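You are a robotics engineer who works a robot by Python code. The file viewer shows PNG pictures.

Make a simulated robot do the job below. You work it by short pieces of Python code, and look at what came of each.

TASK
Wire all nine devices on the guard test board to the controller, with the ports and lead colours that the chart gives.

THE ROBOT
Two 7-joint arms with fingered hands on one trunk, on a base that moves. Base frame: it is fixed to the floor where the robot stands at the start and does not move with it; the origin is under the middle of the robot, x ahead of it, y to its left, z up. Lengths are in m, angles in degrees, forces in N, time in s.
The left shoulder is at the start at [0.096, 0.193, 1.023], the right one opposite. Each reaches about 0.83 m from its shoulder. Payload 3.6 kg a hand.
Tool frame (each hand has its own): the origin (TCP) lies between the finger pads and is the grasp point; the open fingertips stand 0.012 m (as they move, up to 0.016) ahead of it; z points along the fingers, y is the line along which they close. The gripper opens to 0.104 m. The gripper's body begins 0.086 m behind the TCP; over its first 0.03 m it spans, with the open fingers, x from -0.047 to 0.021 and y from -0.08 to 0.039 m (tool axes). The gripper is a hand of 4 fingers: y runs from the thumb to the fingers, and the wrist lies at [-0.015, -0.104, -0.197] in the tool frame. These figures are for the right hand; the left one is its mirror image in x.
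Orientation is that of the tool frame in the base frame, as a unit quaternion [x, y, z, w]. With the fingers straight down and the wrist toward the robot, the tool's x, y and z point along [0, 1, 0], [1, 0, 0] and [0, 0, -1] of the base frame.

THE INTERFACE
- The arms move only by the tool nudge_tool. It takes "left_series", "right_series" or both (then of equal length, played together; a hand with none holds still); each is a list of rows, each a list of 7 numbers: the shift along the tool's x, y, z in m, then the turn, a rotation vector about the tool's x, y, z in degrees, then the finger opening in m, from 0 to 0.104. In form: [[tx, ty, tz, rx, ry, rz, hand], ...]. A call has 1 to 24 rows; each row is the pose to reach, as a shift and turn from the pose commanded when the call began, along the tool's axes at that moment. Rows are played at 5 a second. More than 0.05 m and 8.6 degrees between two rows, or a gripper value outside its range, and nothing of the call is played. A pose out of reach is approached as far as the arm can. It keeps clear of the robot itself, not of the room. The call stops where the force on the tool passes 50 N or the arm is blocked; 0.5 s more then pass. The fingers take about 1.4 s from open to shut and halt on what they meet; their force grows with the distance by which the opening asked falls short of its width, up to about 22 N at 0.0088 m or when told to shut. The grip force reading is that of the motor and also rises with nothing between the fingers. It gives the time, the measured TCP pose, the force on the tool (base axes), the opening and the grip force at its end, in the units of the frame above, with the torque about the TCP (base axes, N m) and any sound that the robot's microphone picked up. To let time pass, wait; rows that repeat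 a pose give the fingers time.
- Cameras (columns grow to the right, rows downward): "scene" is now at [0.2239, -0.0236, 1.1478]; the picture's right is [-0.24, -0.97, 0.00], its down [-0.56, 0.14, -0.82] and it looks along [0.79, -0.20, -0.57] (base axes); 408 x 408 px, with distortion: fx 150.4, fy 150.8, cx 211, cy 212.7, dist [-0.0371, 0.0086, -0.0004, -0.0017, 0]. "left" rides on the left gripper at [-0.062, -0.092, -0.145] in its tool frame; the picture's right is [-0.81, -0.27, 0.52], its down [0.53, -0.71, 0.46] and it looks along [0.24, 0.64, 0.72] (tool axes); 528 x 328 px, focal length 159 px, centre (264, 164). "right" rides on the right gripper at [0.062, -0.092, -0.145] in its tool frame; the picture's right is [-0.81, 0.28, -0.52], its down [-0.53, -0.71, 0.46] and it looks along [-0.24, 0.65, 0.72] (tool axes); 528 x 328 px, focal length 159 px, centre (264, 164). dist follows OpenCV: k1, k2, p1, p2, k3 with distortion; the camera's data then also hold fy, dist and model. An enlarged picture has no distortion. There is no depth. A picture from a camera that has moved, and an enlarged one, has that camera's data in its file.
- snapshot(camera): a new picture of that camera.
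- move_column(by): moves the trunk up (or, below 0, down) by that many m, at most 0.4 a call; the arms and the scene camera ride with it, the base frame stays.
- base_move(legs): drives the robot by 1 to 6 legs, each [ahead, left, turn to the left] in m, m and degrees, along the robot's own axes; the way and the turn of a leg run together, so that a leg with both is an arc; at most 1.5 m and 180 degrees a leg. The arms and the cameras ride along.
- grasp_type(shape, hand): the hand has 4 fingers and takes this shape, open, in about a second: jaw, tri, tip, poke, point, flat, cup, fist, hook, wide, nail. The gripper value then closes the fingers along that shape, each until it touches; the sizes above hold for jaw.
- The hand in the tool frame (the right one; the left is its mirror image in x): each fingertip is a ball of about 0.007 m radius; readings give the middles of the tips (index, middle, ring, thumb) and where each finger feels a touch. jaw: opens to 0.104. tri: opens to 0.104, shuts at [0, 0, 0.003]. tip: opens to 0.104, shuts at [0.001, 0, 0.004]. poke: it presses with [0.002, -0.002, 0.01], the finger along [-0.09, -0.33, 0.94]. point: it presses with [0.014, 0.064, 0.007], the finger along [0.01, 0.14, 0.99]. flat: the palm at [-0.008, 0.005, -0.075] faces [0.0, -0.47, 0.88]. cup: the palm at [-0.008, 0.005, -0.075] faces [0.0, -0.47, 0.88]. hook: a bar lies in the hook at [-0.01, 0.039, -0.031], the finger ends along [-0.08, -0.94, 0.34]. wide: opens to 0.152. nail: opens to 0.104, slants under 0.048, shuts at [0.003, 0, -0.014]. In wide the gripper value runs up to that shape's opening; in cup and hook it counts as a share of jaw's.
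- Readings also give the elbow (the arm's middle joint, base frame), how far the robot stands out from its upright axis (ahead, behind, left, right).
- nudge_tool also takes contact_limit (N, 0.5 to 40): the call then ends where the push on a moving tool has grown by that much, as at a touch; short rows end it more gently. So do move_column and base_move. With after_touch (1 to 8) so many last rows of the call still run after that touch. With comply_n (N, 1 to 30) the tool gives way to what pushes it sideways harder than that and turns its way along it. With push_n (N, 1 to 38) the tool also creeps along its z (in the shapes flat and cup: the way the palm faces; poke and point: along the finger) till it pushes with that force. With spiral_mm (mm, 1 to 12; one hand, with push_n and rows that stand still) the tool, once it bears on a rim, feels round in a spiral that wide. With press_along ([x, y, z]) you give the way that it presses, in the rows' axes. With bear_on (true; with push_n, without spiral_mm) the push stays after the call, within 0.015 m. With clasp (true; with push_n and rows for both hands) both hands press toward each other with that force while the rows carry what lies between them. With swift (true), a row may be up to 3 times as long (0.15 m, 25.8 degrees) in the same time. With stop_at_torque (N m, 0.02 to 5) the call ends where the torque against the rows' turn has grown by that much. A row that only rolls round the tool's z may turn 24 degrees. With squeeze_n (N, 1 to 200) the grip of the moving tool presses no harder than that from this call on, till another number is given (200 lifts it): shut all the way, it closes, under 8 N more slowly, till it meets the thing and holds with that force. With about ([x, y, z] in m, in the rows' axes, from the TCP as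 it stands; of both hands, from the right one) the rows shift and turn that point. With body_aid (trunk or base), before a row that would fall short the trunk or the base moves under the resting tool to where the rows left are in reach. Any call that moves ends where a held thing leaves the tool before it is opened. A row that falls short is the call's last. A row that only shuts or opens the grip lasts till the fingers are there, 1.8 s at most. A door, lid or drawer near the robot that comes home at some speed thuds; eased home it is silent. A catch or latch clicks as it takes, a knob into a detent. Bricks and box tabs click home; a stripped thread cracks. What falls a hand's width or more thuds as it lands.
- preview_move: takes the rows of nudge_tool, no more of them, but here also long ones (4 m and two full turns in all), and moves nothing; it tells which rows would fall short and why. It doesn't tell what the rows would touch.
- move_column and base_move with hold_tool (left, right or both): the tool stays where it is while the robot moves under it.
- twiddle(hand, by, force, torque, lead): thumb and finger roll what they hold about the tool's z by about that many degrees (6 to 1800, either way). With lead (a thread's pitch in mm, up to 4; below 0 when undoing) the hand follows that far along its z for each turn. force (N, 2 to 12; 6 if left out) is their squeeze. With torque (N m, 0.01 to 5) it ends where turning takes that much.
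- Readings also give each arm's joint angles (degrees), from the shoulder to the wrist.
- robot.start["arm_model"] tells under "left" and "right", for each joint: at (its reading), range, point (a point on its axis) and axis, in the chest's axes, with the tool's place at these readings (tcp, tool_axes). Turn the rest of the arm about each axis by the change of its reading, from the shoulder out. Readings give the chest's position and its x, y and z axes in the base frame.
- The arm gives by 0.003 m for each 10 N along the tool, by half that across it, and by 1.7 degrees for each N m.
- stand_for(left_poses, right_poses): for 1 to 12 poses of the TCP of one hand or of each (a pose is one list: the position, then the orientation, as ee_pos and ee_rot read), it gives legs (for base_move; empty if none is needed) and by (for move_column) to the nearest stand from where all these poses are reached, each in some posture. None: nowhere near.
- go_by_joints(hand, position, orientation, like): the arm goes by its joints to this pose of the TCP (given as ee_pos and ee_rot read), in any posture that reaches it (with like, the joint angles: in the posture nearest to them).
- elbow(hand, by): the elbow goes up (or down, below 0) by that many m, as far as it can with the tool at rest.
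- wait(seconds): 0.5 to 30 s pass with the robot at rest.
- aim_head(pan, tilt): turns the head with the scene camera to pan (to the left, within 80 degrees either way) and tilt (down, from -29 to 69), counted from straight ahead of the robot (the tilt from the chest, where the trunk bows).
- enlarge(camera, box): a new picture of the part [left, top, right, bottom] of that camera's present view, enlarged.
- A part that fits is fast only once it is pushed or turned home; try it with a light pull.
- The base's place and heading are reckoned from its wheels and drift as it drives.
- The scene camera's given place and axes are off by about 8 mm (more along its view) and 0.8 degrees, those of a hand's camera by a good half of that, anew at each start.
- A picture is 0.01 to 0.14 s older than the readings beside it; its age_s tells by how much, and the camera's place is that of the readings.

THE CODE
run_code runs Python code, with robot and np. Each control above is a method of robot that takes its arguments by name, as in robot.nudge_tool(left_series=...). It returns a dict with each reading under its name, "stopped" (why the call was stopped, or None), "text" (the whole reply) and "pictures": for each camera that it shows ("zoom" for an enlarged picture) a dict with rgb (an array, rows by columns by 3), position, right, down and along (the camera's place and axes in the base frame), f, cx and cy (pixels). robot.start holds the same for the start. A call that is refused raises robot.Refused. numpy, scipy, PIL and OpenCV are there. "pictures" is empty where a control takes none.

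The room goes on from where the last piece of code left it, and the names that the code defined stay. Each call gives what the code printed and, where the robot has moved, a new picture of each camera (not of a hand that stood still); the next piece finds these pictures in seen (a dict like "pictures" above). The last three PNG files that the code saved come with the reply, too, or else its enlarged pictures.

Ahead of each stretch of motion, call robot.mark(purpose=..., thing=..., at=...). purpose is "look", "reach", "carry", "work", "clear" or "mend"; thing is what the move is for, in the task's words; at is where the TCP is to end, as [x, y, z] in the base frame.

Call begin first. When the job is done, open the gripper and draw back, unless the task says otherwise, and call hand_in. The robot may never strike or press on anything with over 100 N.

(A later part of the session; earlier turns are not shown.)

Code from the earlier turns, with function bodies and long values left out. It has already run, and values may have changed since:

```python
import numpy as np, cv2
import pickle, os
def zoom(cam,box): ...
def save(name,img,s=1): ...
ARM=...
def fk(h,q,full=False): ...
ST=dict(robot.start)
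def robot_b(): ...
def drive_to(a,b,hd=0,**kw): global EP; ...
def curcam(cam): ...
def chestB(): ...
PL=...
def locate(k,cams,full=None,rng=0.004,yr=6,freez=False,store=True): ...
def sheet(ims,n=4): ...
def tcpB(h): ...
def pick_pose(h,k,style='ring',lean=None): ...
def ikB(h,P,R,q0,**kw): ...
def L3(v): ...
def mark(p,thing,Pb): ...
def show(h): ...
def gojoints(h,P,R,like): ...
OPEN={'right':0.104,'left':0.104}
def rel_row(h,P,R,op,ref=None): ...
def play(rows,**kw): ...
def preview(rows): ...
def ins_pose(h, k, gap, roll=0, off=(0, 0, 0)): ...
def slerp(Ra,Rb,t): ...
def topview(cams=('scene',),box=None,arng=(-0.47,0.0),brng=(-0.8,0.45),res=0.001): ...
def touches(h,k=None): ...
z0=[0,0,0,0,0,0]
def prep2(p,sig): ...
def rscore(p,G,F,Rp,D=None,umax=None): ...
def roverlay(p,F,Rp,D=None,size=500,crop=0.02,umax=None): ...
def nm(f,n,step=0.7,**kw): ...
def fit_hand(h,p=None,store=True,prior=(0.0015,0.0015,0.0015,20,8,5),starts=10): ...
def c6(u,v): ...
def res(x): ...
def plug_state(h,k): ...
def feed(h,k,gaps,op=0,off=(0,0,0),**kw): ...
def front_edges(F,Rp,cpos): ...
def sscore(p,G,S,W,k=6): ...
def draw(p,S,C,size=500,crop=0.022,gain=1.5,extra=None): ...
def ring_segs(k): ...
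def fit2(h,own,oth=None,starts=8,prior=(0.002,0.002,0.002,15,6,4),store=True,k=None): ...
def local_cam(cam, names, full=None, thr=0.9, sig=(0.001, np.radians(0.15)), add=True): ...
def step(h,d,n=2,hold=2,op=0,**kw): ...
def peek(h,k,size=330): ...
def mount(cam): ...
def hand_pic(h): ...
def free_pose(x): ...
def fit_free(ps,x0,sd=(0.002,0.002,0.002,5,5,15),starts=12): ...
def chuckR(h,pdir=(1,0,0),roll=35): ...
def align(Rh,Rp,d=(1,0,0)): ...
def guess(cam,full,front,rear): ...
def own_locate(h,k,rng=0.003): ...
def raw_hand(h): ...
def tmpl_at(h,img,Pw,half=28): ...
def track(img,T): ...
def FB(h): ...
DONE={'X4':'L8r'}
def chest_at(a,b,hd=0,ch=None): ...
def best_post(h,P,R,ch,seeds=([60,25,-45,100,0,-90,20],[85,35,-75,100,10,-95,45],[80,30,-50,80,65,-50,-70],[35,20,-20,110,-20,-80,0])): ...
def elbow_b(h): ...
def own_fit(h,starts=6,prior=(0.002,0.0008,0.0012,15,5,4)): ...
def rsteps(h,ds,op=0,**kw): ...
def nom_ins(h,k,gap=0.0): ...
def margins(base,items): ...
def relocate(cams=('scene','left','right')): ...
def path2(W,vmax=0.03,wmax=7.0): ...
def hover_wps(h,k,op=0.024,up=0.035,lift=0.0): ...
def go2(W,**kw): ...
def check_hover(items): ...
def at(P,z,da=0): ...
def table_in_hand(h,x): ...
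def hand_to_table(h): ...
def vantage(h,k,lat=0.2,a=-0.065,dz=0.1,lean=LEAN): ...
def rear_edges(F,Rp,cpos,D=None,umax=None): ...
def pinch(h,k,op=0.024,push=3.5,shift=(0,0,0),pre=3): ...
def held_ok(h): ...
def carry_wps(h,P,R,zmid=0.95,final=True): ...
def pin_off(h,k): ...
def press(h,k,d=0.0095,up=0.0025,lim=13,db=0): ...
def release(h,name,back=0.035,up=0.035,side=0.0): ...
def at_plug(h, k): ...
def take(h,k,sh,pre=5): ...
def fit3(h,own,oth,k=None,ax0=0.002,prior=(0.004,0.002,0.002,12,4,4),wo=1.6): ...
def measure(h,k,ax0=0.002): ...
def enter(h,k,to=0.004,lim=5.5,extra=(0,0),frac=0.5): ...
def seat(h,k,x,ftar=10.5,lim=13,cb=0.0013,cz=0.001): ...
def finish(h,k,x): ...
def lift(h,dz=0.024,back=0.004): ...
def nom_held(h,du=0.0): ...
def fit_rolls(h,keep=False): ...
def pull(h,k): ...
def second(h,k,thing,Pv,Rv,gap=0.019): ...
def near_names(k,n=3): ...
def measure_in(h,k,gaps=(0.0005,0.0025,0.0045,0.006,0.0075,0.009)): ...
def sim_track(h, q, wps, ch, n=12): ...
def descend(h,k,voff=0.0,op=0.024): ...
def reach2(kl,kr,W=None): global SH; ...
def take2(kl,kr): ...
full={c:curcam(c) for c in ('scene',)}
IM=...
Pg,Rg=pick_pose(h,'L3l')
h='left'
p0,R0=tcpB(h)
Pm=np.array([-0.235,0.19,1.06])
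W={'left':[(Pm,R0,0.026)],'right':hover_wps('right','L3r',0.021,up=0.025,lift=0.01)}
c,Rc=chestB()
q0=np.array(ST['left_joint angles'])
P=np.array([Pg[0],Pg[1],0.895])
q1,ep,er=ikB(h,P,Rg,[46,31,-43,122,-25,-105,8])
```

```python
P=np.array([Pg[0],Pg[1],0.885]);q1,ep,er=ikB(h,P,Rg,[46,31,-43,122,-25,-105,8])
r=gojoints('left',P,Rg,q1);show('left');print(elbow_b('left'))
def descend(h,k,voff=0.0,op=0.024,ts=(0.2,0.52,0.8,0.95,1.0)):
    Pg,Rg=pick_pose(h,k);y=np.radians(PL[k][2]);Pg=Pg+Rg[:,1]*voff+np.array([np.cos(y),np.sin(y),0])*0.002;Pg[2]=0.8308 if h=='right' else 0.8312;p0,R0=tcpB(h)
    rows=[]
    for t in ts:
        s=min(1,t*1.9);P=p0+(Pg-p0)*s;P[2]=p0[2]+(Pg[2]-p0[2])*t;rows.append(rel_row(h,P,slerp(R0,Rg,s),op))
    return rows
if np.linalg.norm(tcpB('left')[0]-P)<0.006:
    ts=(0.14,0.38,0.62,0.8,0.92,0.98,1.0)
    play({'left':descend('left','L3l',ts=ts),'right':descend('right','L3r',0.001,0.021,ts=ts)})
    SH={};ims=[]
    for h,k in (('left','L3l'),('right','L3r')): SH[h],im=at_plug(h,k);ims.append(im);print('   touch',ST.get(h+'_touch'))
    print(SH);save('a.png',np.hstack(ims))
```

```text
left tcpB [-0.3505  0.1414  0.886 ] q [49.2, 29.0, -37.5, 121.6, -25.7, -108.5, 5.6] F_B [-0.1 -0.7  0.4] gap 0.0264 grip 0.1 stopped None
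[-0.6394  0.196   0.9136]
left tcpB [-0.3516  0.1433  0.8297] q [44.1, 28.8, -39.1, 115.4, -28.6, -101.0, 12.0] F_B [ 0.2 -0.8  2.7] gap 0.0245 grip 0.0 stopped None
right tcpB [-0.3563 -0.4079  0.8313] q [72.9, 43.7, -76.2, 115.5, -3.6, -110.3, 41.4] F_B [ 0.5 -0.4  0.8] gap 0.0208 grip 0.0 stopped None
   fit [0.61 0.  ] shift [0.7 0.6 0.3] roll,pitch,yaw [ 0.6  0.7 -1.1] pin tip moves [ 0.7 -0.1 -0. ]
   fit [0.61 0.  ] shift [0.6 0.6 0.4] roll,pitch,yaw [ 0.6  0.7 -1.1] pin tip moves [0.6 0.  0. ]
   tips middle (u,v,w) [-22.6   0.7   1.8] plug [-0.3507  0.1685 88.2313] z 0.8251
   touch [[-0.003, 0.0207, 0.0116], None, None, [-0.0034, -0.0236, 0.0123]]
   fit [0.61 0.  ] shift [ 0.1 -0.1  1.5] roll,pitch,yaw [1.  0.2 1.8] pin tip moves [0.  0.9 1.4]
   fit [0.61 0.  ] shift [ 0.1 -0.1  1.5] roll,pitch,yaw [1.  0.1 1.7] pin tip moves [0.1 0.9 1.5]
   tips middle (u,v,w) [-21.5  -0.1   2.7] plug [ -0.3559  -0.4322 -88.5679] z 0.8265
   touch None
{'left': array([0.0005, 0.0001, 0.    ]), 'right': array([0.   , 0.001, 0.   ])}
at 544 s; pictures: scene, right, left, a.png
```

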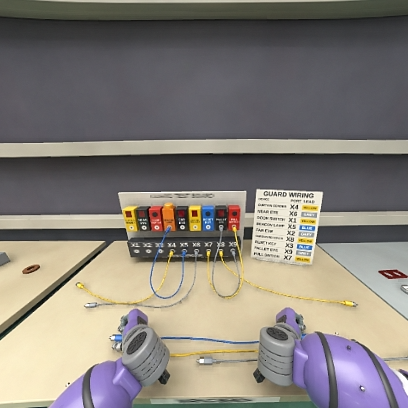

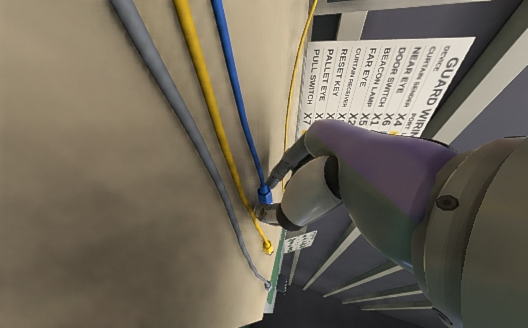

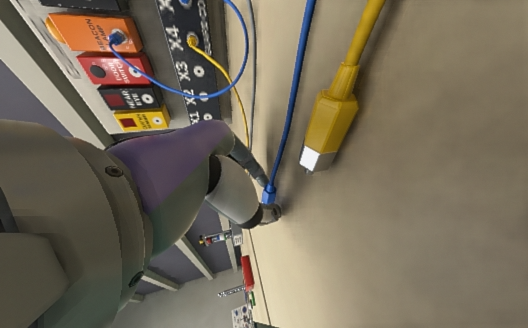

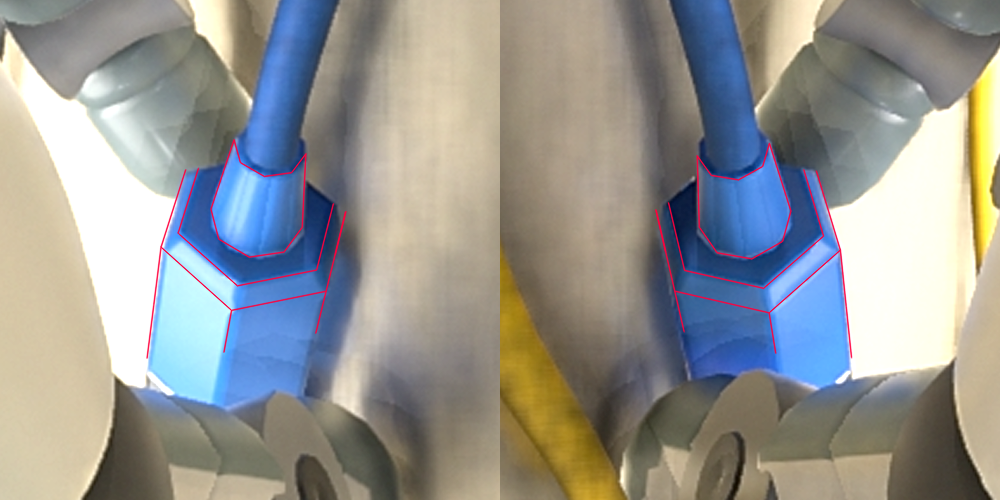

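```python
def take(h,k,sh,pre=5):
    pinch(h,k,op=OPEN[h],shift=sh,pre=pre,push=4)
    if ST[h+'_grasp_force']<15:
        p,R=tcpB(h);play({h:[z0+[0.0]]*3},push_n=2.5,press_along=L3(R.T@np.array([0,0,-1.0])));touches(h)
    if ST[h+'_grasp_force']>15 and ST[h+'_finger_gap']>0.004:
        r=lift(h);im=fit_rolls(h);touches(h);return im
def take2(kl,kr):
    pre=lambda h:2 if FB(h)[2]>2 else 4
    a=take('right',kr,SH['right'],pre=pre('right'))
    if a is None: return False
    b=take('left',kl,SH['left'],pre=pre('left'))
    save('a.png',np.hstack([x for x in (b,a) if x is not None]));return b is not None
print(take2('L3l','L3r'))
```

```text
right tcpB [-0.3559 -0.4074  0.8305] q [72.8, 43.4, -76.3, 115.1, -3.9, -110.2, 41.4] F_B [0.9 0.1 3. ] gap 0.0121 grip 22.8 stopped None
   index tip(u,v,w) [-21.6  13.2   2. ] touch [-22.3  10.3   4. ] tool [0.0011 0.0126 0.0044] [-0.0001, 0.0097, 0.0027]
   middle tip(u,v,w) [-59.   -1.5  43.9] touch None tool [-0.0093 -0.0031 -0.0505] None
   thumb tip(u,v,w) [-23.3 -11.6   3.3] touch [-22.7  -6.6   1.8] tool [ 0.0006 -0.0122  0.0028] [0.0015, -0.0072, 0.0041]
right tcpB [-0.3572 -0.4032  0.8524] q [74.2, 43.6, -74.6, 118.2, -2.4, -113.1, 39.3] F_B [ 0.7 -0.  -0.5] gap 0.0122 grip 9.6 stopped None
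   fit [0.61 0.  ] shift [-0.8  0.6 -0.3] roll,pitch,yaw [1.5 0.8 0.7] pin tip moves [-0.8  0.9 -0.7]
   fit [0.61 0.  ] shift [-0.8  0.5 -0.3] roll,pitch,yaw [1.6 0.7 0.4] pin tip moves [-0.8  0.7 -0.6]
   index tip(u,v,w) [-19.8  10.7  -2.6] touch [-20.8   7.7   0.2] tool [0.0011 0.0126 0.0044] [0.0, 0.009, 0.0024]
   middle tip(u,v,w) [-66.    8.2  43.7] touch None tool [-0.0074 -0.002  -0.0589] None
   thumb tip(u,v,w) [-21.8 -13.4   4.3] touch [-21.4  -7.9   1.7] tool [ 0.0009 -0.0125  0.0027] [0.0018, -0.0066, 0.0036]
left tcpB [-0.3512  0.1439  0.8295] q [44.4, 28.7, -39.0, 115.1, -28.4, -100.9, 11.8] F_B [-0.3  0.3  3.5] gap 0.0107 grip 21.9 stopped None
   index tip(u,v,w) [-22.2 -11.9   1.3] touch [-21.4  -9.3   1.8] tool [-0.0012  0.0117  0.0037] [-0.0002, 0.0091, 0.0041]
   middle tip(u,v,w) [-61.7   1.6  43.7] touch None tool [ 0.0082 -0.0026 -0.0533] None
   thumb tip(u,v,w) [-23.   11.3   1.6] touch [-22.1   7.6   1.1] tool [-0.0011 -0.0115  0.0033] [-0.001, -0.0078, 0.0043]
left tcpB [-0.3522  0.1362  0.8517] q [46.0, 28.1, -38.4, 117.9, -27.9, -104.3, 8.8] F_B [-0.8  0.5  0. ] gap 0.0104 grip 9.8 stopped None
   fit [0.67 0.  ] shift [0.5 0.8 0.5] roll,pitch,yaw [0.6 0.8 0.2] pin tip moves [0.5 0.9 0. ]
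   fit [0.67 0.  ] shift [0.5 0.8 0.4] roll,pitch,yaw [0.6 0.8 0.2] pin tip moves [ 0.5  0.9 -0. ]
   index tip(u,v,w) [-21.9 -13.4  -1.9] touch [-21.9  -9.3   0.7] tool [-0.0012  0.0117  0.0037] [0.0003, 0.0072, 0.0026]
   middle tip(u,v,w) [-67.5  -7.5  44.6] touch None tool [ 0.0079 -0.0026 -0.0595] None
   thumb tip(u,v,w) [-22.   10.4   3.2] touch [-22.5   6.3   1.3] tool [-0.0006 -0.0126  0.0033] [-0.0018, -0.0082, 0.0035]
True
at 550 s; pictures: scene, right, left, a.png
```

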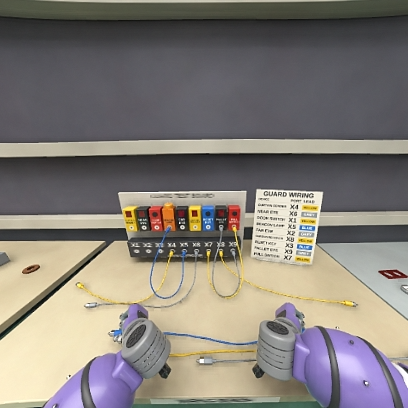

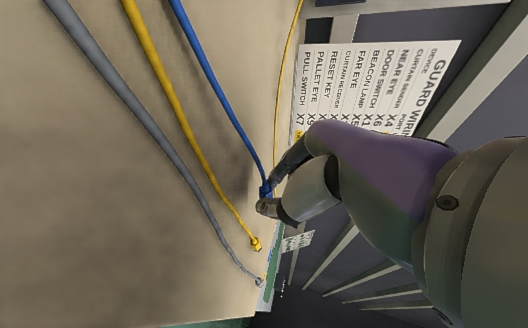

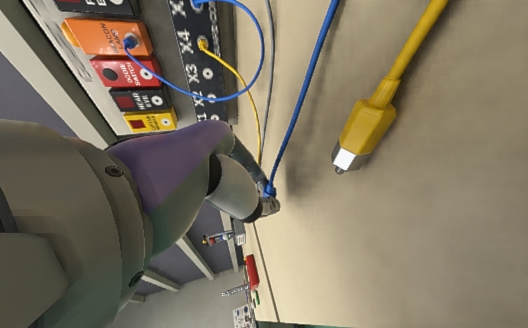

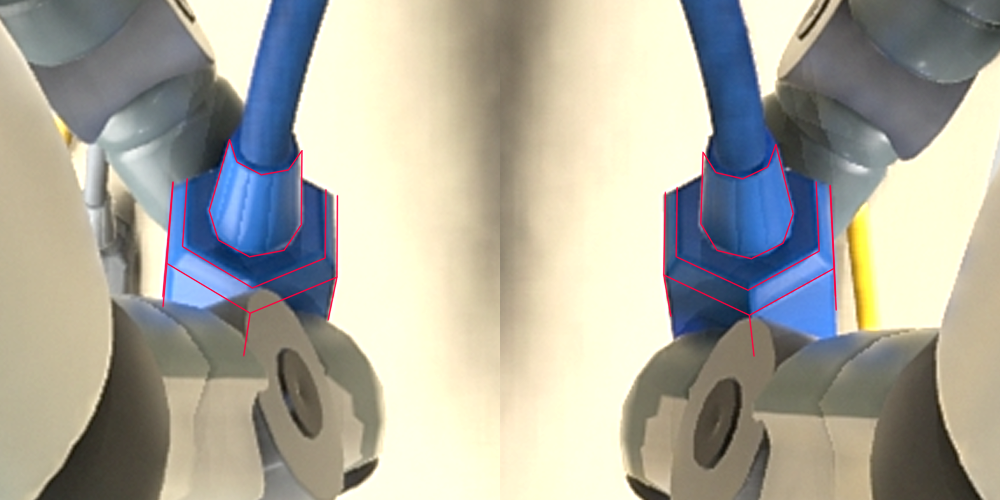

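```python
h='left';k='X3';P,R=ins_pose(h,k,0.020);D=np.array([0.08,0,0])
mark('carry','blue lead, to X3 and the reset key',ins_pose(h,k,0)[0])
Pl=np.array([-0.085,0.124,0.912])-D;Pv,Rv=vantage('right',k,lat=0.23,a=-0.09,dz=0.132);Pv=Pv-D
p0,R0=tcpB(h);pr,Rr=tcpB('right')
W={h:[(np.array([-0.275,0.135,0.905]),slerp(R0,R,0.65),0),(Pl,R,0)],'right':[(np.array([-0.265,-0.27,0.965]),slerp(Rr,Rv,0.58),0),(Pv,Rv,0)]}
r=go2(W,vmax=0.024,wmax=6.0)
if r and not r['stopped']:
    c=robot_b();r=drive_to(c[0]+0.08,c[1],c[2]);relocate();touches('left');touches('right');show('left');show('right')
```

```text
left tcpB [-0.1639  0.127   0.9145] q [77.5, 54.1, -50.8, 81.7, 102.7, -36.5, -107.5] F_B [ 0.3 -0.7  0.2] gap 0.0099 grip 9.5 stopped None
right tcpB [-0.1678 -0.1077  1.0256] q [107.5, 28.6, -76.4, 91.7, 57.5, -41.7, -38.5] F_B [-0.3  0.1  0. ] gap 0.0114 grip 10.4 stopped None
  elbow left [-0.5923  0.301   1.0507] err [1.1 3.  2.5]
  elbow right [-0.4771 -0.4483  1.1191] err [2.2 2.1 0.5]
drive [ 0.08 -0.  ] 0.0 stopped None now [-0.7534 -0.1317 -0.0923]
scene f 440.6 {'CS': 0.97, 'NE': 0.94, 'DS': 0.96, 'FE': 0.95} mean off [-0.  -0.1 -0.1]
left f 219.0 {'NE': 0.98, 'DS': 0.91, 'X2': 0.98, 'X3': 0.86} mean off [-0.  -1.1  0.9]
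right f 239.1 {'CS': 0.95, 'NE': 0.97, 'RK': 0.99, 'X1': 0.97, 'X2': 0.97, 'X3': 0.98} mean off [-0.   1.6 -1.6]
robot [-0.7529 -0.1306 -0.1187] board [ 1.1493  0.06   -0.436 ]
   index tip(u,v,w) [-21.9 -13.4  -1.9] touch [-21.5  -9.9   0. ] tool [-0.0012  0.0117  0.0037] [0.0001, 0.0079, 0.0033]
   middle tip(u,v,w) [-67.5  -7.5  44.6] touch None tool [ 0.0079 -0.0026 -0.0595] None
   thumb tip(u,v,w) [-21.4   9.9   4.2] touch [-21.3   5.8   1.7] tool [ 0.0007 -0.0123  0.0031] [-0.0007, -0.0078, 0.0042]
   index tip(u,v,w) [-21.5   9.7  -1.7] touch [-20.3   6.5  -1.3] tool [0.0016 0.0113 0.0027] [0.0011, 0.0082, 0.0039]
   middle tip(u,v,w) [-66.    8.2  43.7] touch None tool [-0.0074 -0.002  -0.0589] None
   thumb tip(u,v,w) [-22.1 -11.7   3.7] touch [-22.2  -7.9   3.8] tool [ 0.0013 -0.0108  0.0025] [0.0007, -0.0071, 0.0018]
left tcpB [-0.0843  0.1262  0.9129] q [77.4, 54.1, -50.8, 81.8, 102.6, -36.4, -107.4] F_B [ 0.6 -0.5 -1.1] gap 0.0099 grip 9.6 stopped None
right tcpB [-0.0895 -0.1088  1.0251] q [107.4, 28.6, -76.4, 91.8, 57.4, -41.7, -38.4] F_B [ 0.3 -0.3  0.8] gap 0.0119 grip 9.7 stopped None
at 558 s; pictures: scene, right, left, 1037_zoom.png, 1039_zoom.png, 1041_zoom.png
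```

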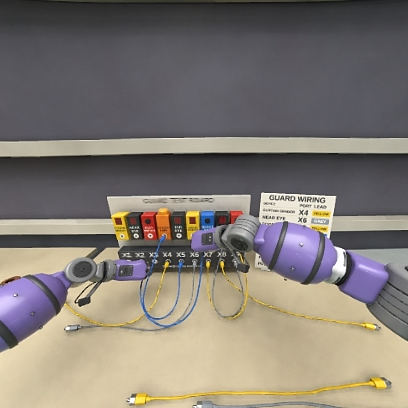

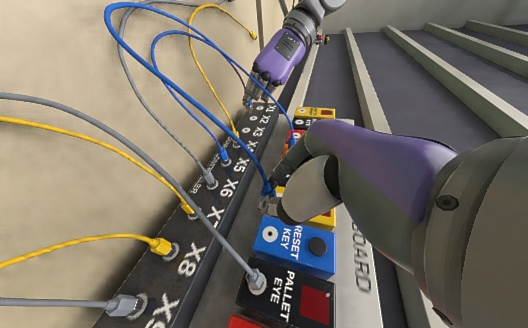

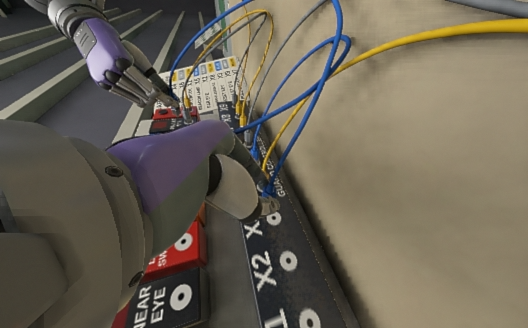

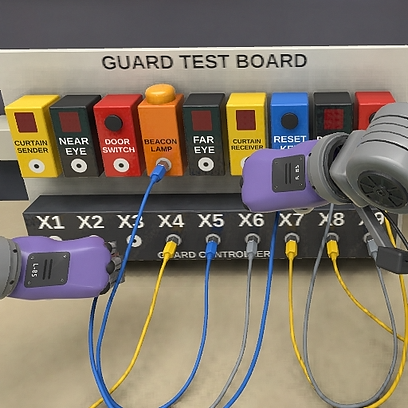

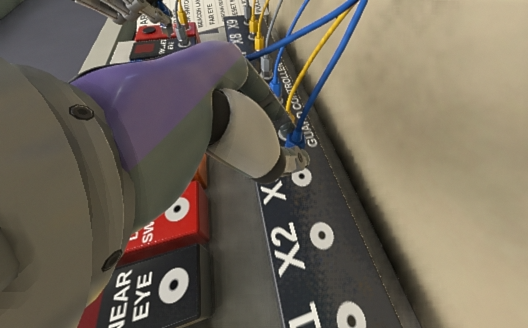

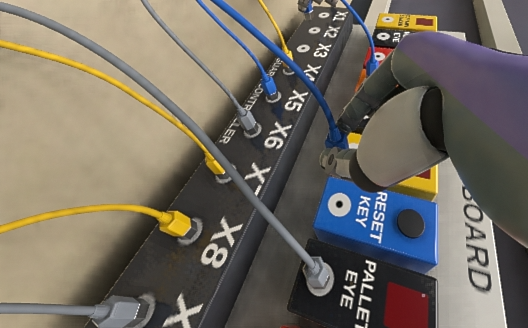

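```python
def approach(h,k,gap=0.020):
    fit_rolls(h,keep=True);P,R=ins_pose(h,k,gap)
    r=go2({h:[(P+[-0.018,0,0.002],R,0),(P,R,0)]},vmax=0.016,wmax=4)
    if r and not r['stopped']: touches(h);save('a.png',measure(h,k,ax0=0.003))
approach('left','X3')
```

```text
fit [0.54 0.  ] shift [ 0.3 -0.1  0.3] roll,pitch,yaw [-2.2 -2.6 -1.1] pin tip moves [ 0.2 -0.7  1.8]
   fit [0.54 0.  ] shift [ 0.2 -0.1  0.3] roll,pitch,yaw [-2.3 -2.6 -1. ] pin tip moves [ 0.2 -0.6  1.8]
left tcpB [-0.0445  0.1167  0.8963] q [82.2, 44.6, -51.1, 67.3, 102.1, -41.3, -111.2] F_B [-0.9  0.  -0.2] gap 0.0099 grip 9.7 stopped None
  elbow left [-0.4749  0.2677  1.0401] err [-0.2 -1.7 -0.3]
   index tip(u,v,w) [-22.  -13.1  -2.7] touch [-21.3  -9.8  -0.2] tool [-0.0012  0.0117  0.0037] [0.0006, 0.0079, 0.0032]
   middle tip(u,v,w) [-65.6 -10.1  46. ] touch None tool [ 0.0079 -0.0026 -0.0595] None
   thumb tip(u,v,w) [-21.7   9.9   4.3] touch [-21.7   5.8   1.4] tool [ 0.0007 -0.0123  0.0031] [-0.0009, -0.0077, 0.0042]
   left {'X2': [1.1, 0.2]} -> d [-0.1 -0.7  0.4] [ 0.06 -0.01  0.  ] res 0.05
   right {'CS': [1.3, -0.9], 'NE': [0.9, -0.9], 'X3': [0.8, -1.0]} -> d [ 0.3  0.3 -0.1] [-0.05  0.05  0.03] res 0.06
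   fit [0.46 0.45] shift [ 4.  -2.4 -1.4] roll,pitch,yaw [-1.6 -2.4  0.6] pin tip moves [ 4. -2. -0.]
   fit [0.46 0.45] shift [ 4.  -2.4 -1.4] roll,pitch,yaw [-1.7 -2.4  0.7] pin tip moves [ 4. -2. -0.]
   fit [0.46 0.45] shift [ 4.  -2.4 -1.4] roll,pitch,yaw [-1.8 -2.4  0.7] pin tip moves [ 4. -2. -0.]
   face gap 16.2 mm pin tip off (b,z) [-3.6  0.2] axis (b,z) deg [1.3 2.4]
at 559 s; pictures: scene, left, a.png
```

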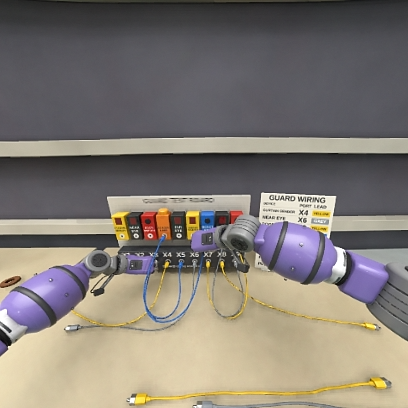

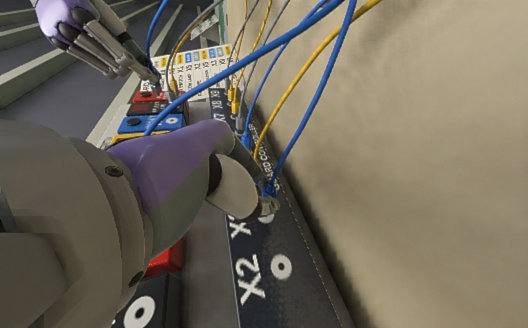

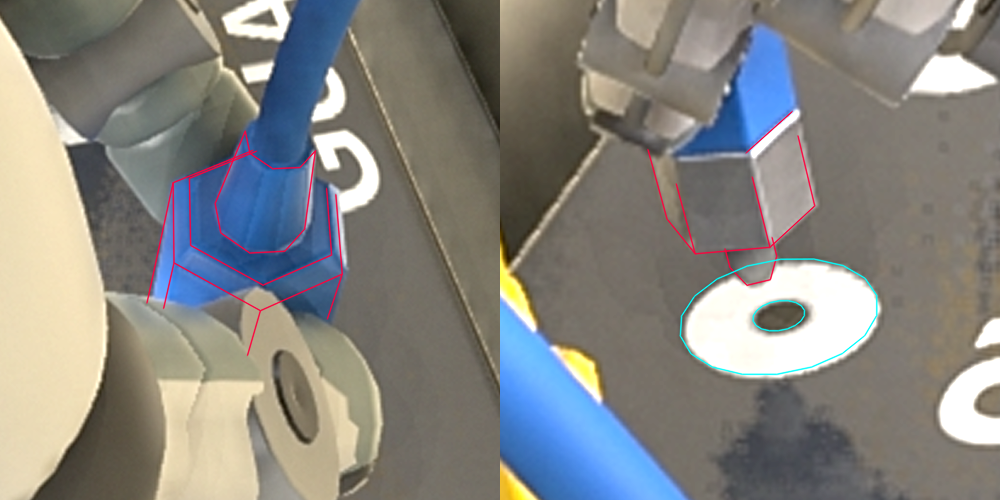

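```python
h='left';k='X3'
mark('work','blue lead, press plug into X3',ins_pose(h,k,0.0)[0])
enter(h,k,frac=0.3,extra=(0,0.0003));x,im=measure_in(h,k);save('a.png',im)
```

```text
left tcpB [-0.0334  0.1213  0.8976] q [84.5, 41.7, -50.1, 60.6, 104.0, -45.5, -115.7] F_B [-3.2 -0.5  0.4] gap 0.0099 grip 21.3 stopped None
   index tip(u,v,w) [-26.  -10.6  -1.4] touch [-25.3  -6.7   0.9] tool [-0.0011  0.0116  0.0038] [0.0004, 0.0072, 0.0035]
   middle tip(u,v,w) [-67.6  -8.6  49.1] touch None tool [ 0.0079 -0.0026 -0.0595] None
   thumb tip(u,v,w) [-26.3  11.9   6.2] touch [-26.1   6.9   3.6] tool [ 0.0001 -0.0121  0.0023] [-0.0008, -0.0066, 0.0033]
   face gap 5.2 mm pin tip off (b,z) [0.3 0.9] axis (b,z) deg [0.2 1.5]
   left {'X2': [0.3, 0.3]} -> d [ 0.1 -0.2  0.1] [ 0.02  0.01 -0.01] res 0.02
   right {'CS': [1.4, -0.9], 'NE': [1.0, -0.9]} -> d [0.3 0.2 0. ] [-0.05  0.05  0.02] res 0.04
   in-hole fit 1.14 gap 6.4 yaw -0.2 pitch 1.9 roll -18 [0.3 0.6]
   in-hole fit 1.14 gap 6.4 yaw -0.3 pitch 1.9 roll -18 [0.2 0.6]
   in-hole fit 1.13 gap 6.4 yaw -0.5 pitch 1.8 roll -18 [0.2 0.5]
at 561 s; pictures: scene, left, a.png
```

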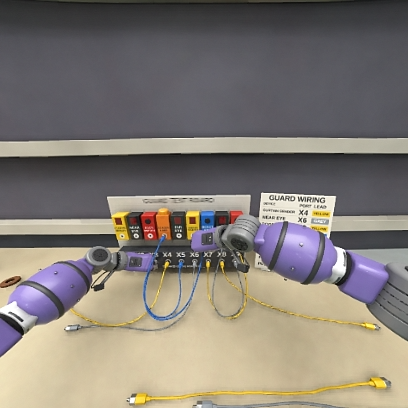

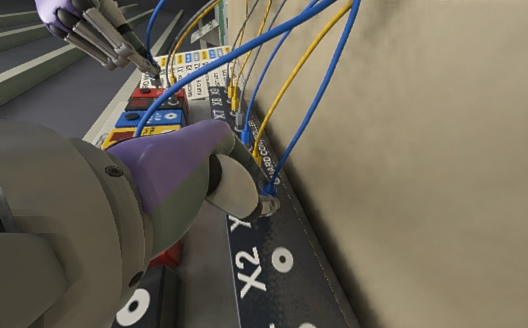

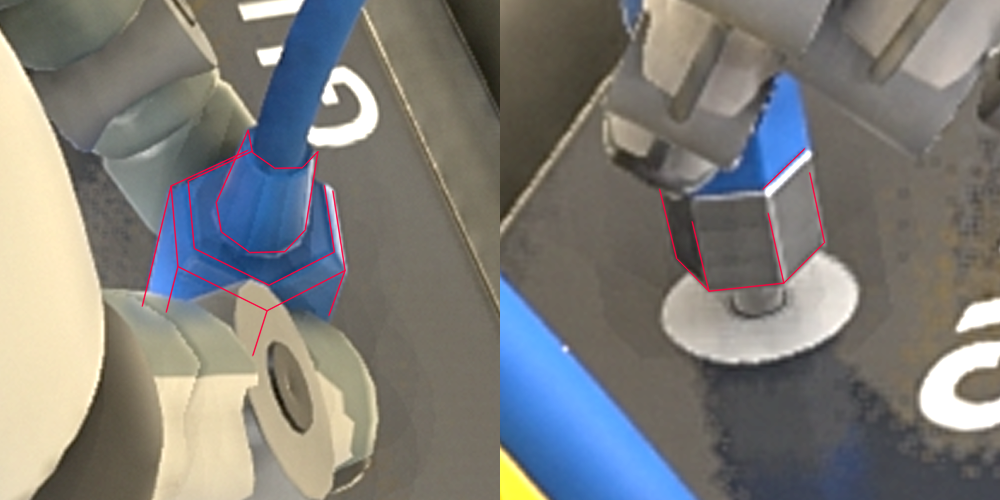

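```python
x2=x.copy();x2[2]-=0.7
ok,x=finish(h,k,x2);print(ok)
if ok:
    os.rename('a.png','b.png') if 'os' in globals() else None
    release('left','blue lead, plug in X3');DONE['X3']='L3l'
    h='right';k='RK'
    second(h,k,'blue lead, plug to the reset key',*vantage('left',k,lat=0.265,a=-0.085,dz=0.035),gap=0.018)
```

```text
seat [9.9 1.1 1.5]
>>> heard: snap
left tcpB [-0.0266  0.1223  0.8983] q [85.9, 39.8, -49.7, 56.9, 104.3, -47.1, -117.6] F_B [-9.5 -2.8 -1. ] gap 0.0092 grip 21.8 stopped None
   index tip(u,v,w) [-26.1 -10.5  -2.3] touch [-25.9  -7.7   0.5] tool [-0.0018  0.0117  0.0043] [-0.0001, 0.0083, 0.0031]
   middle tip(u,v,w) [-67.6  -8.6  49.1] touch None tool [ 0.0079 -0.0026 -0.0595] None
   thumb tip(u,v,w) [-26.7  12.9   4.7] touch [-27.    6.8   3. ] tool [-0.0015 -0.0127  0.0031] [-0.0018, -0.0064, 0.003]
left tcpB [-0.0271  0.121   0.8966] q [84.8, 40.7, -49.7, 59.1, 103.7, -45.6, -116.4] F_B [4.6 0.8 0.1] gap 0.0084 grip 22.4 stopped None
pull 4.6 N
   left {'X2': [1.3, 0.0]} -> d [-0.3 -0.8  0.5] [ 0.07 -0.02  0.  ] res 0.06
   right {'CS': [1.3, -0.9], 'NE': [0.9, -0.8]} -> d [0.3 0.2 0. ] [-0.05  0.05  0.02] res 0.05
   in-hole fit 1.14 gap -0.2 yaw 0.1 pitch 3.2 roll -16 [-0.   0.2]
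   in-hole fit 0.97 gap 9.8 yaw -7.5 pitch -3.2 roll -17 [-0.5 -1.2]
   in-hole fit 0.97 gap 9.9 yaw -7.5 pitch -3.2 roll -17 [-0.5 -1.2]
True
left tcpB [-0.0643  0.1202  0.9323] q [84.2, 50.3, -52.5, 75.6, 101.5, -43.1, -104.3] F_B [ 1.3 -0.3  0. ] gap 0.03 grip 0.0 stopped None
   fit [0.57 0.  ] shift [0.9 0.4 2.8] roll,pitch,yaw [ 9.8 -7.1 -2.1] pin tip moves [ 0.6 -0.7  6.8]
   fit [0.54 0.  ] shift [1.1 1.  2.4] roll,pitch,yaw [10.  -5.4  0.2] pin tip moves [1.  1.2 5.4]
right tcpB [-0.0426 -0.1204  1.024 ] q [109.5, 23.2, -74.7, 73.0, 79.0, -42.0, -60.9] F_B [ 0.5 -0.9 -0.8] gap 0.012 grip 10.1 stopped None
left tcpB [-0.0827  0.1459  1.0557] q [94.3, 56.9, -49.1, 81.8, 102.5, -53.7, -96.1] F_B [-1.2  0.3  0.6] gap 0.03 grip 0.0 stopped None
  elbow right [-0.3882 -0.4248  1.1298] err [-0.9  1.  -0.1]
  elbow left [-0.4996  0.3103  1.1108] err [ 2.3  0.9 -2.6]
   index tip(u,v,w) [-23.2   8.3  -6. ] touch [-22.4   5.7  -4.4] tool [0.0016 0.0113 0.0027] [0.0008, 0.0083, 0.0029]
   middle tip(u,v,w) [-61.7  14.   44.4] touch None tool [-0.0074 -0.002  -0.0589] None
   thumb tip(u,v,w) [-22.2 -10.4   4.3] touch [-21.7  -7.9   3.4] tool [-0.0001 -0.01    0.0015] [-0.0006, -0.0073, 0.0018]
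   right no rings
   left {'FE': [0.1, -0.0], 'CR': [-0.1, 0.2], 'RK': [-0.3, 0.2]} -> d [-0.2 -0.2  0.3] [-0.03  0.03  0.04] res 0.15
   fit [0.52 0.52] shift [ 0.8 -0.6  0. ] roll,pitch,yaw [ 2.5 -3.5 -0.7] pin tip moves [ 0.8 -1.   1.9]
   fit [0.52 0.52] shift [ 0.9 -0.6  0. ] roll,pitch,yaw [ 2.5 -3.5 -0.7] pin tip moves [ 0.8 -1.   2. ]
   fit [0.51 0.52] shift [ 0.9 -0.6  0. ] roll,pitch,yaw [ 2.5 -3.5 -0.7] pin tip moves [ 0.8 -1.   2. ]
   face gap 18.1 mm pin tip off (b,z) [-0.7  1.3] axis (b,z) deg [-2.   2.9]
at 569 s; pictures: scene, right, left, b.png, a.png
```

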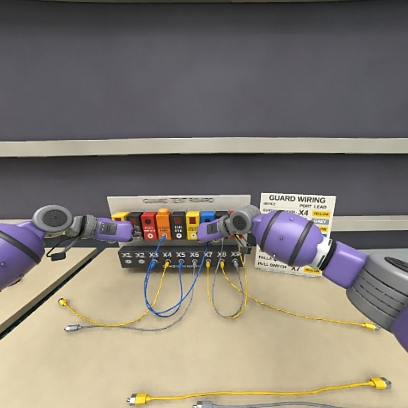

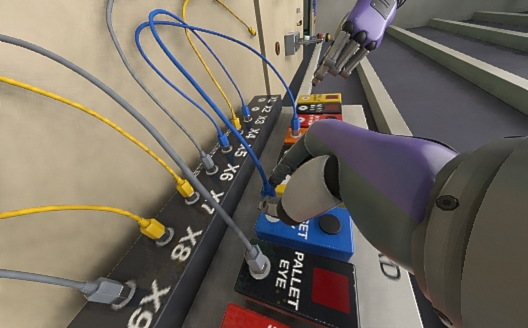

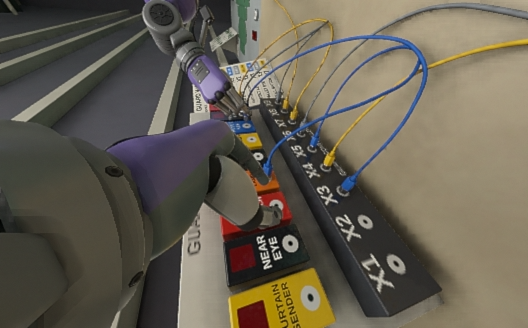

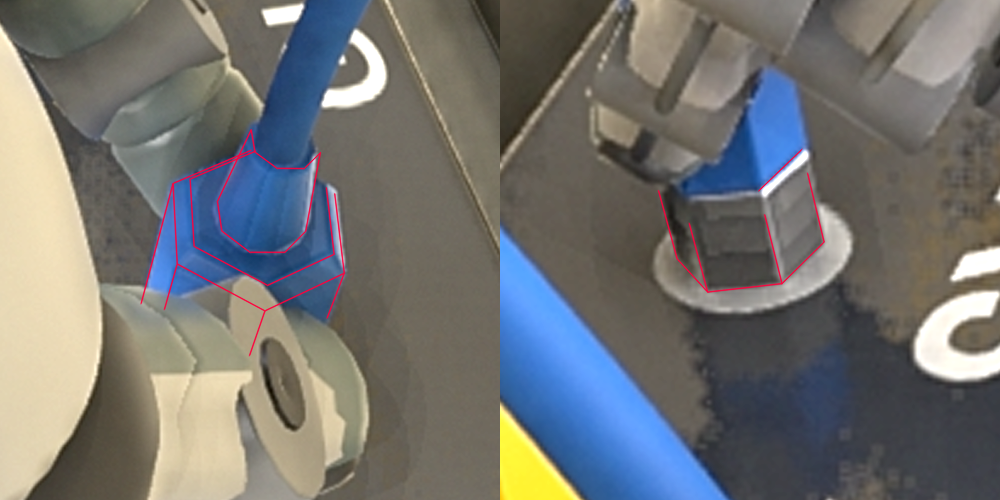

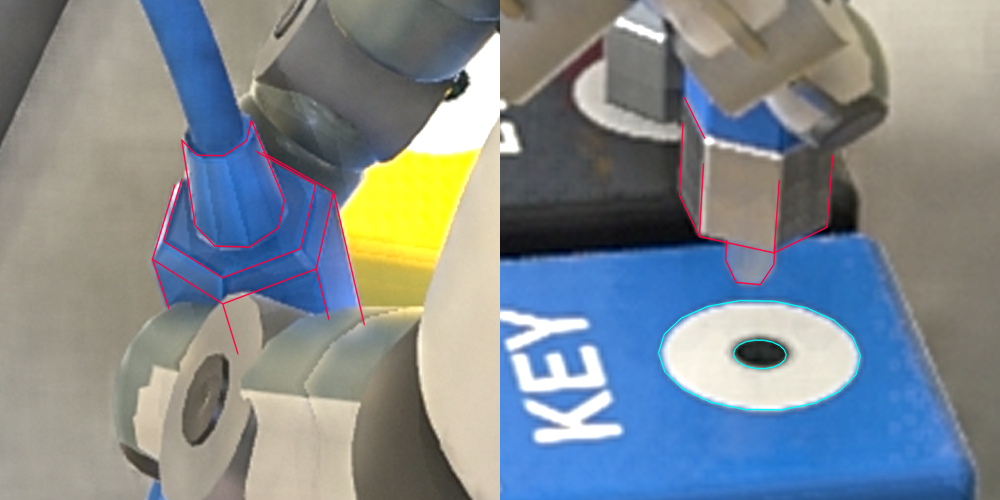

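```python
mark('work','blue lead, press plug into the reset key',ins_pose(h,k,0.0)[0])
enter(h,k,frac=0.3);x,im=measure_in(h,k);save('a.png',im)
```

```text
right tcpB [-0.0299 -0.12    1.0248] q [109.5, 20.5, -72.7, 66.5, 84.5, -43.7, -69.1] F_B [-0.5 -0.6  0.2] gap 0.0098 grip 18.6 stopped stopped in row 6 (right hand): the force on the tool changed by as much as was asked; the commanded pose now lies on the row's line, as far along as the tool got
   index tip(u,v,w) [-24.7   7.3  -7.3] touch [-24.4   5.3  -6. ] tool [0.0028 0.0106 0.0036] [0.0025, 0.0082, 0.0035]
   middle tip(u,v,w) [-60.   16.2  46.1] touch None tool [-0.0074 -0.002  -0.0589] None
   thumb tip(u,v,w) [-23.7  -8.5   4. ] touch [-23.1  -6.8   2.6] tool [ 0.0007 -0.0086  0.001 ] [0.0006, -0.0065, 0.0019]
   face gap 5.4 mm pin tip off (b,z) [0.6 1.5] axis (b,z) deg [-0.5  1.9]
   right no rings
   left {'FE': [0.2, -0.1], 'CR': [0.1, 0.1]} -> d [-0.1 -0.1  0.2] [-0.01  0.01  0.03] res 0.11
   in-hole fit 1.05 gap 6.3 yaw -0.0 pitch 3.7 roll 23 [-0.2 -0. ]
   in-hole fit 1.05 gap 6.3 yaw 0.1 pitch 3.7 roll 23 [-0.1 -0. ]
   in-hole fit 1.02 gap 9.3 yaw 2.8 pitch 0.8 roll 22 [-0.5 -0.6]
at 571 s; pictures: scene, right, a.png
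```

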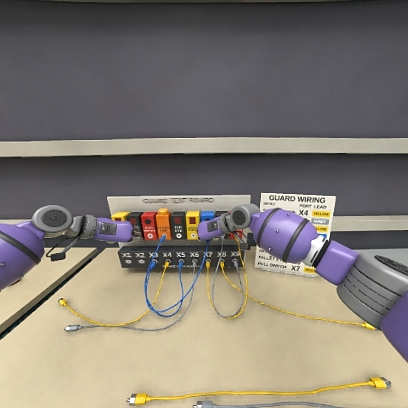

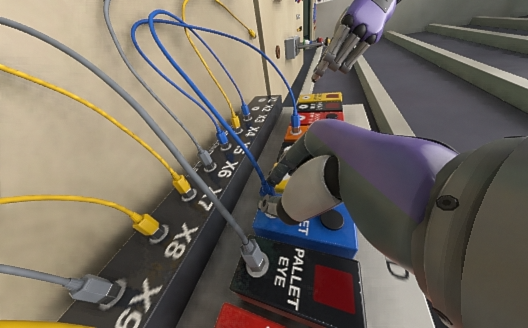

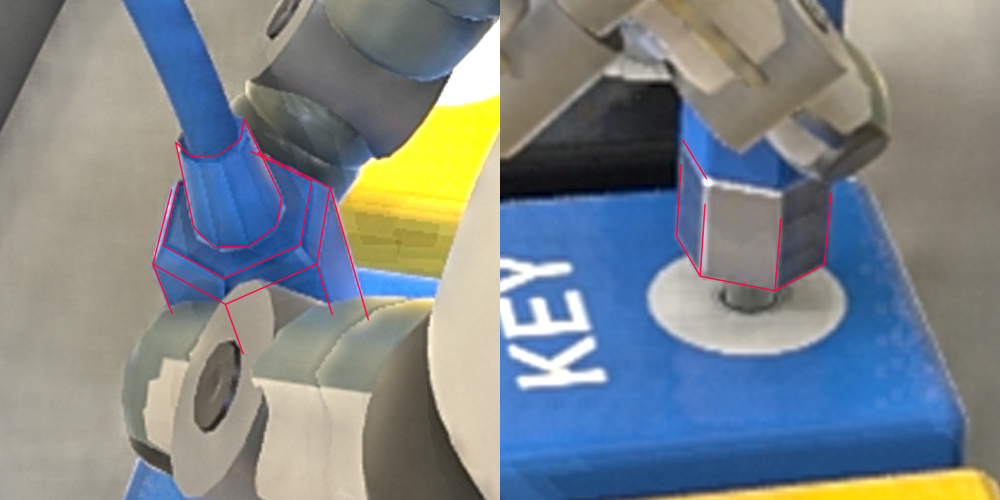

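```python
x2=x.copy();x2[2]-=0.7
ok,x=finish(h,k,x2);print(ok)
```

```text
seat [11.3 -1.6  2.7]
>>> heard: snap
right tcpB [-0.0232 -0.1201  1.0268] q [109.7, 18.8, -71.7, 62.5, 86.6, -44.6, -72.8] F_B [-9.   0.9 -1.7] gap 0.0096 grip 22.1 stopped None
   index tip(u,v,w) [-24.6   7.7  -8.5] touch [-25.    4.7  -6.2] tool [0.0033 0.0114 0.0044] [0.0033, 0.0078, 0.0034]
   middle tip(u,v,w) [-60.   16.2  46.1] touch None tool [-0.0074 -0.002  -0.0589] None
   thumb tip(u,v,w) [-23.6  -8.4   2.4] touch [-24.9  -9.1   2.2] tool [ 0.0016 -0.0078  0.0021] [0.0029, -0.0082, 0.0015]
right tcpB [-0.025  -0.1211  1.023 ] q [109.3, 19.7, -72.1, 64.6, 85.0, -43.9, -70.7] F_B [2.1 0.4 0.1] gap 0.0094 grip 21.8 stopped None
pull 2.1 N
   right no rings
   left {'FE': [0.2, -0.0], 'CR': [0.1, 0.1]} -> d [-0.1 -0.1  0.1] [-0.    0.02  0.03] res 0.12
   in-hole fit 1.08 gap 0.8 yaw -0.1 pitch 2.9 roll 22 [0.2 0. ]
   in-hole fit 1.08 gap 0.8 yaw -0.1 pitch 2.9 roll 22 [0.2 0.1]
   in-hole fit 0.95 gap 4.5 yaw 4.2 pitch -0.9 roll 23 [ 0.2 -0.7]
True
at 573 s; pictures: scene, right, a.png
```

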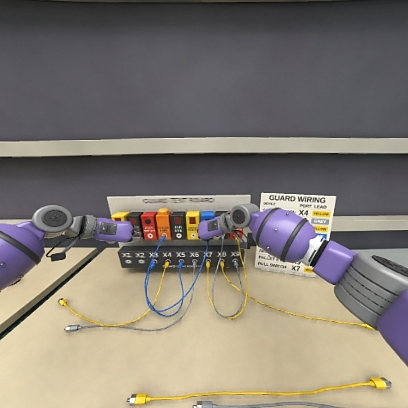

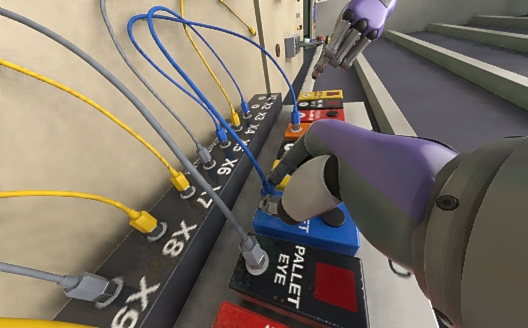

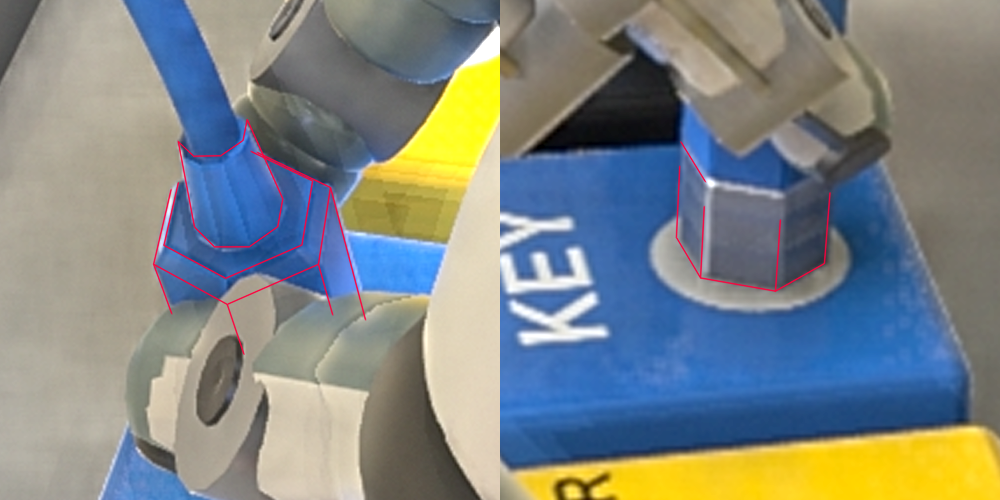

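```python
release('right','blue lead, plug in the reset key',back=0.05,up=0.04);DONE['RK']='L3r'
h='right';k='L9r'
ims,x=locate(k,['scene'],rng=0.006);save('b.png',sheet(ims,2))
mark('reach','yellow lead of X8, free plug',pick_pose(h,k)[0])
Pg,Rg=pick_pose(h,k);p0,R0=tcpB(h);P=Pg.copy();P[2]=0.856
W={h:[(np.array([-0.16,-0.27,1.055]),slerp(R0,Rg,0.25),0.026),(np.array([-0.235,-0.52,0.94]),slerp(R0,Rg,0.8),0.024),(P,Rg,0.024)]}
r=go2(W,vmax=0.032,wmax=7)
if r and not r['stopped'] and np.linalg.norm(tcpB(h)[0]-P)<0.01:
    play({h:descend(h,k)});sh,im=at_plug(h,k);print(sh,ST.get(h+'_touch'));save('a.png',im)
```

```text
right tcpB [-0.0769 -0.1213  1.0648] q [112.1, 27.1, -72.4, 82.7, 78.3, -47.8, -54.9] F_B [ 0.3  1.1 -0.1] gap 0.0282 grip 0.1 stopped None
L9r [  -0.2566   -0.6586 -102.8471] score 0.64 moved [-0.3  1.3]
right tcpB [-0.2488 -0.6301  0.8548] q [86.1, 66.6, -82.2, 100.3, 12.8, -84.7, 43.9] F_B [ 0.2 -0.2  0.7] gap 0.0252 grip 0.0 stopped None
  elbow right [-0.5532 -0.5969  1.0875] err [ 1.9  2.6 -1.2]
right tcpB [-0.2532 -0.6349  0.8314] q [83.3, 65.8, -83.0, 98.1, 10.0, -82.6, 46.8] F_B [-0.1 -0.  -0.1] gap 0.0252 grip 0.0 stopped None
   fit [0.6 0. ] shift [-0.2  0.2  1.4] roll,pitch,yaw [ 2.1 -0.3  1.5] pin tip moves [-0.2  1.   1.5]
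   fit [0.6 0. ] shift [-0.2  0.2  1.4] roll,pitch,yaw [ 2.1 -0.3  1.5] pin tip moves [-0.2  1.1  1.5]
   tips middle (u,v,w) [-20.8  -2.1   2.5] plug [  -0.2558   -0.6586 -101.3846] z 0.8265
[0.0018 0.0013 0.    ] None
at 582 s; pictures: scene, right, b.png, a.png
```

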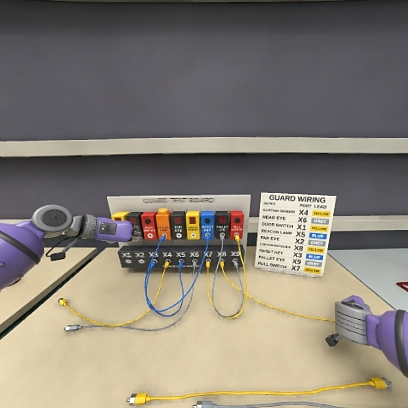

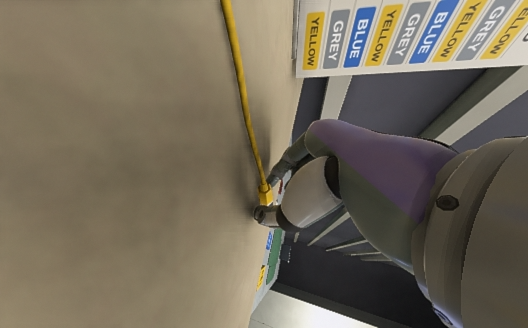

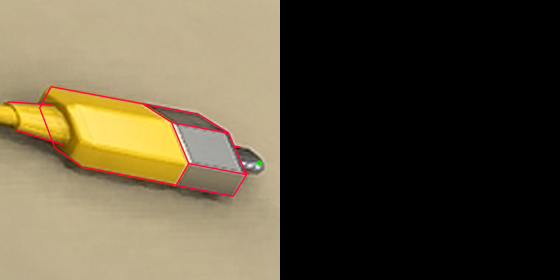

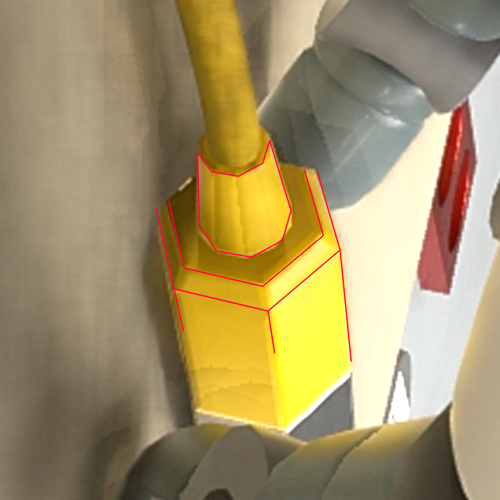

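```python
im=take(h,k,sh,pre=4)
if im is not None:
    save('b.png',im)
    k='CR';P,R=ins_pose(h,k,0.018);p0,R0=tcpB(h)
    mark('carry','yellow lead of X8, plug to the curtain receiver',ins_pose(h,k,0)[0])
    W={h:[(np.array([-0.262,-0.50,0.90]),slerp(R0,R,0.3),0),(np.array([-0.245,-0.34,0.96]),slerp(R0,R,0.75),0),(np.array([-0.205,-0.17,1.02]),R,0)]}
    r=go2(W,vmax=0.026,wmax=6);touches(h)
    save('a.png',zoom('scene',[100,190,310,400])['rgb'],2)
```

```text
right tcpB [-0.25   -0.6343  0.8301] q [83.2, 65.2, -83.0, 97.4, 9.6, -82.6, 47.0] F_B [ 0.4 -0.1  4.4] gap 0.0114 grip 19.4 stopped None
   index tip(u,v,w) [-20.5  17.7   2.3] touch [-17.3  17.6  -3.5] tool [-0.0001  0.0169  0.0051] [0.0025, 0.0168, 0.0111]
   middle tip(u,v,w) [-57.5  -2.7  40.8] touch None tool [-0.0086 -0.004  -0.0475] None
   thumb tip(u,v,w) [-22.6 -12.7   3.9] touch [-20.   -7.4   1.3] tool [-0.0008 -0.0136  0.0028] [-0.0002, -0.0082, 0.0064]
right tcpB [-0.2497 -0.6295  0.8514] q [84.7, 66.4, -81.4, 100.5, 11.4, -84.9, 44.5] F_B [ 0.3 -0.2  0.6] gap 0.0117 grip 9.6 stopped None
   fit [0.69 0.  ] shift [-1.5  1.6 -0.5] roll,pitch,yaw [ 0.8 -0.7 -0.1] pin tip moves [-1.5  1.5 -0.1]
   fit [0.69 0.  ] shift [-1.6  1.6 -0.5] roll,pitch,yaw [ 0.8 -0.6 -0. ] pin tip moves [-1.6  1.6 -0.1]
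   index tip(u,v,w) [-19.2  11.   -0.5] touch [-19.1   8.    0.7] tool [-0.0007  0.0134  0.0034] [-0.0012, 0.0102, 0.0032]
   middle tip(u,v,w) [-63.6   6.6  46.7] touch None tool [-0.0093 -0.0018 -0.0592] None
   thumb tip(u,v,w) [-19.6 -14.    4.3] touch [-19.8  -9.    1. ] tool [ 0.     -0.012   0.0038] [0.0019, -0.0064, 0.0049]
right tcpB [-0.2059 -0.1702  1.0198] q [110.6, 49.5, -84.7, 124.0, 45.3, -43.3, -16.9] F_B [ 0.1  0.3 -0.7] gap 0.0132 grip 10.0 stopped None
  elbow right [-0.4597 -0.5437  1.1436] err [-0.9 -0.2 -0.2]
   index tip(u,v,w) [-19.2  11.   -0.5] touch [-19.3   7.9   0.2] tool [-0.0007  0.0134  0.0034] [-0.0007, 0.0102, 0.0033]
   middle tip(u,v,w) [-63.6   6.6  46.7] touch None tool [-0.0093 -0.0018 -0.0592] None
   thumb tip(u,v,w) [-20.9 -13.1   5.6] touch [-20.7  -8.4   3. ] tool [-0.0003 -0.0115  0.0019] [0.0008, -0.0063, 0.0029]
at 591 s; pictures: scene, right, b.png, a.png
```

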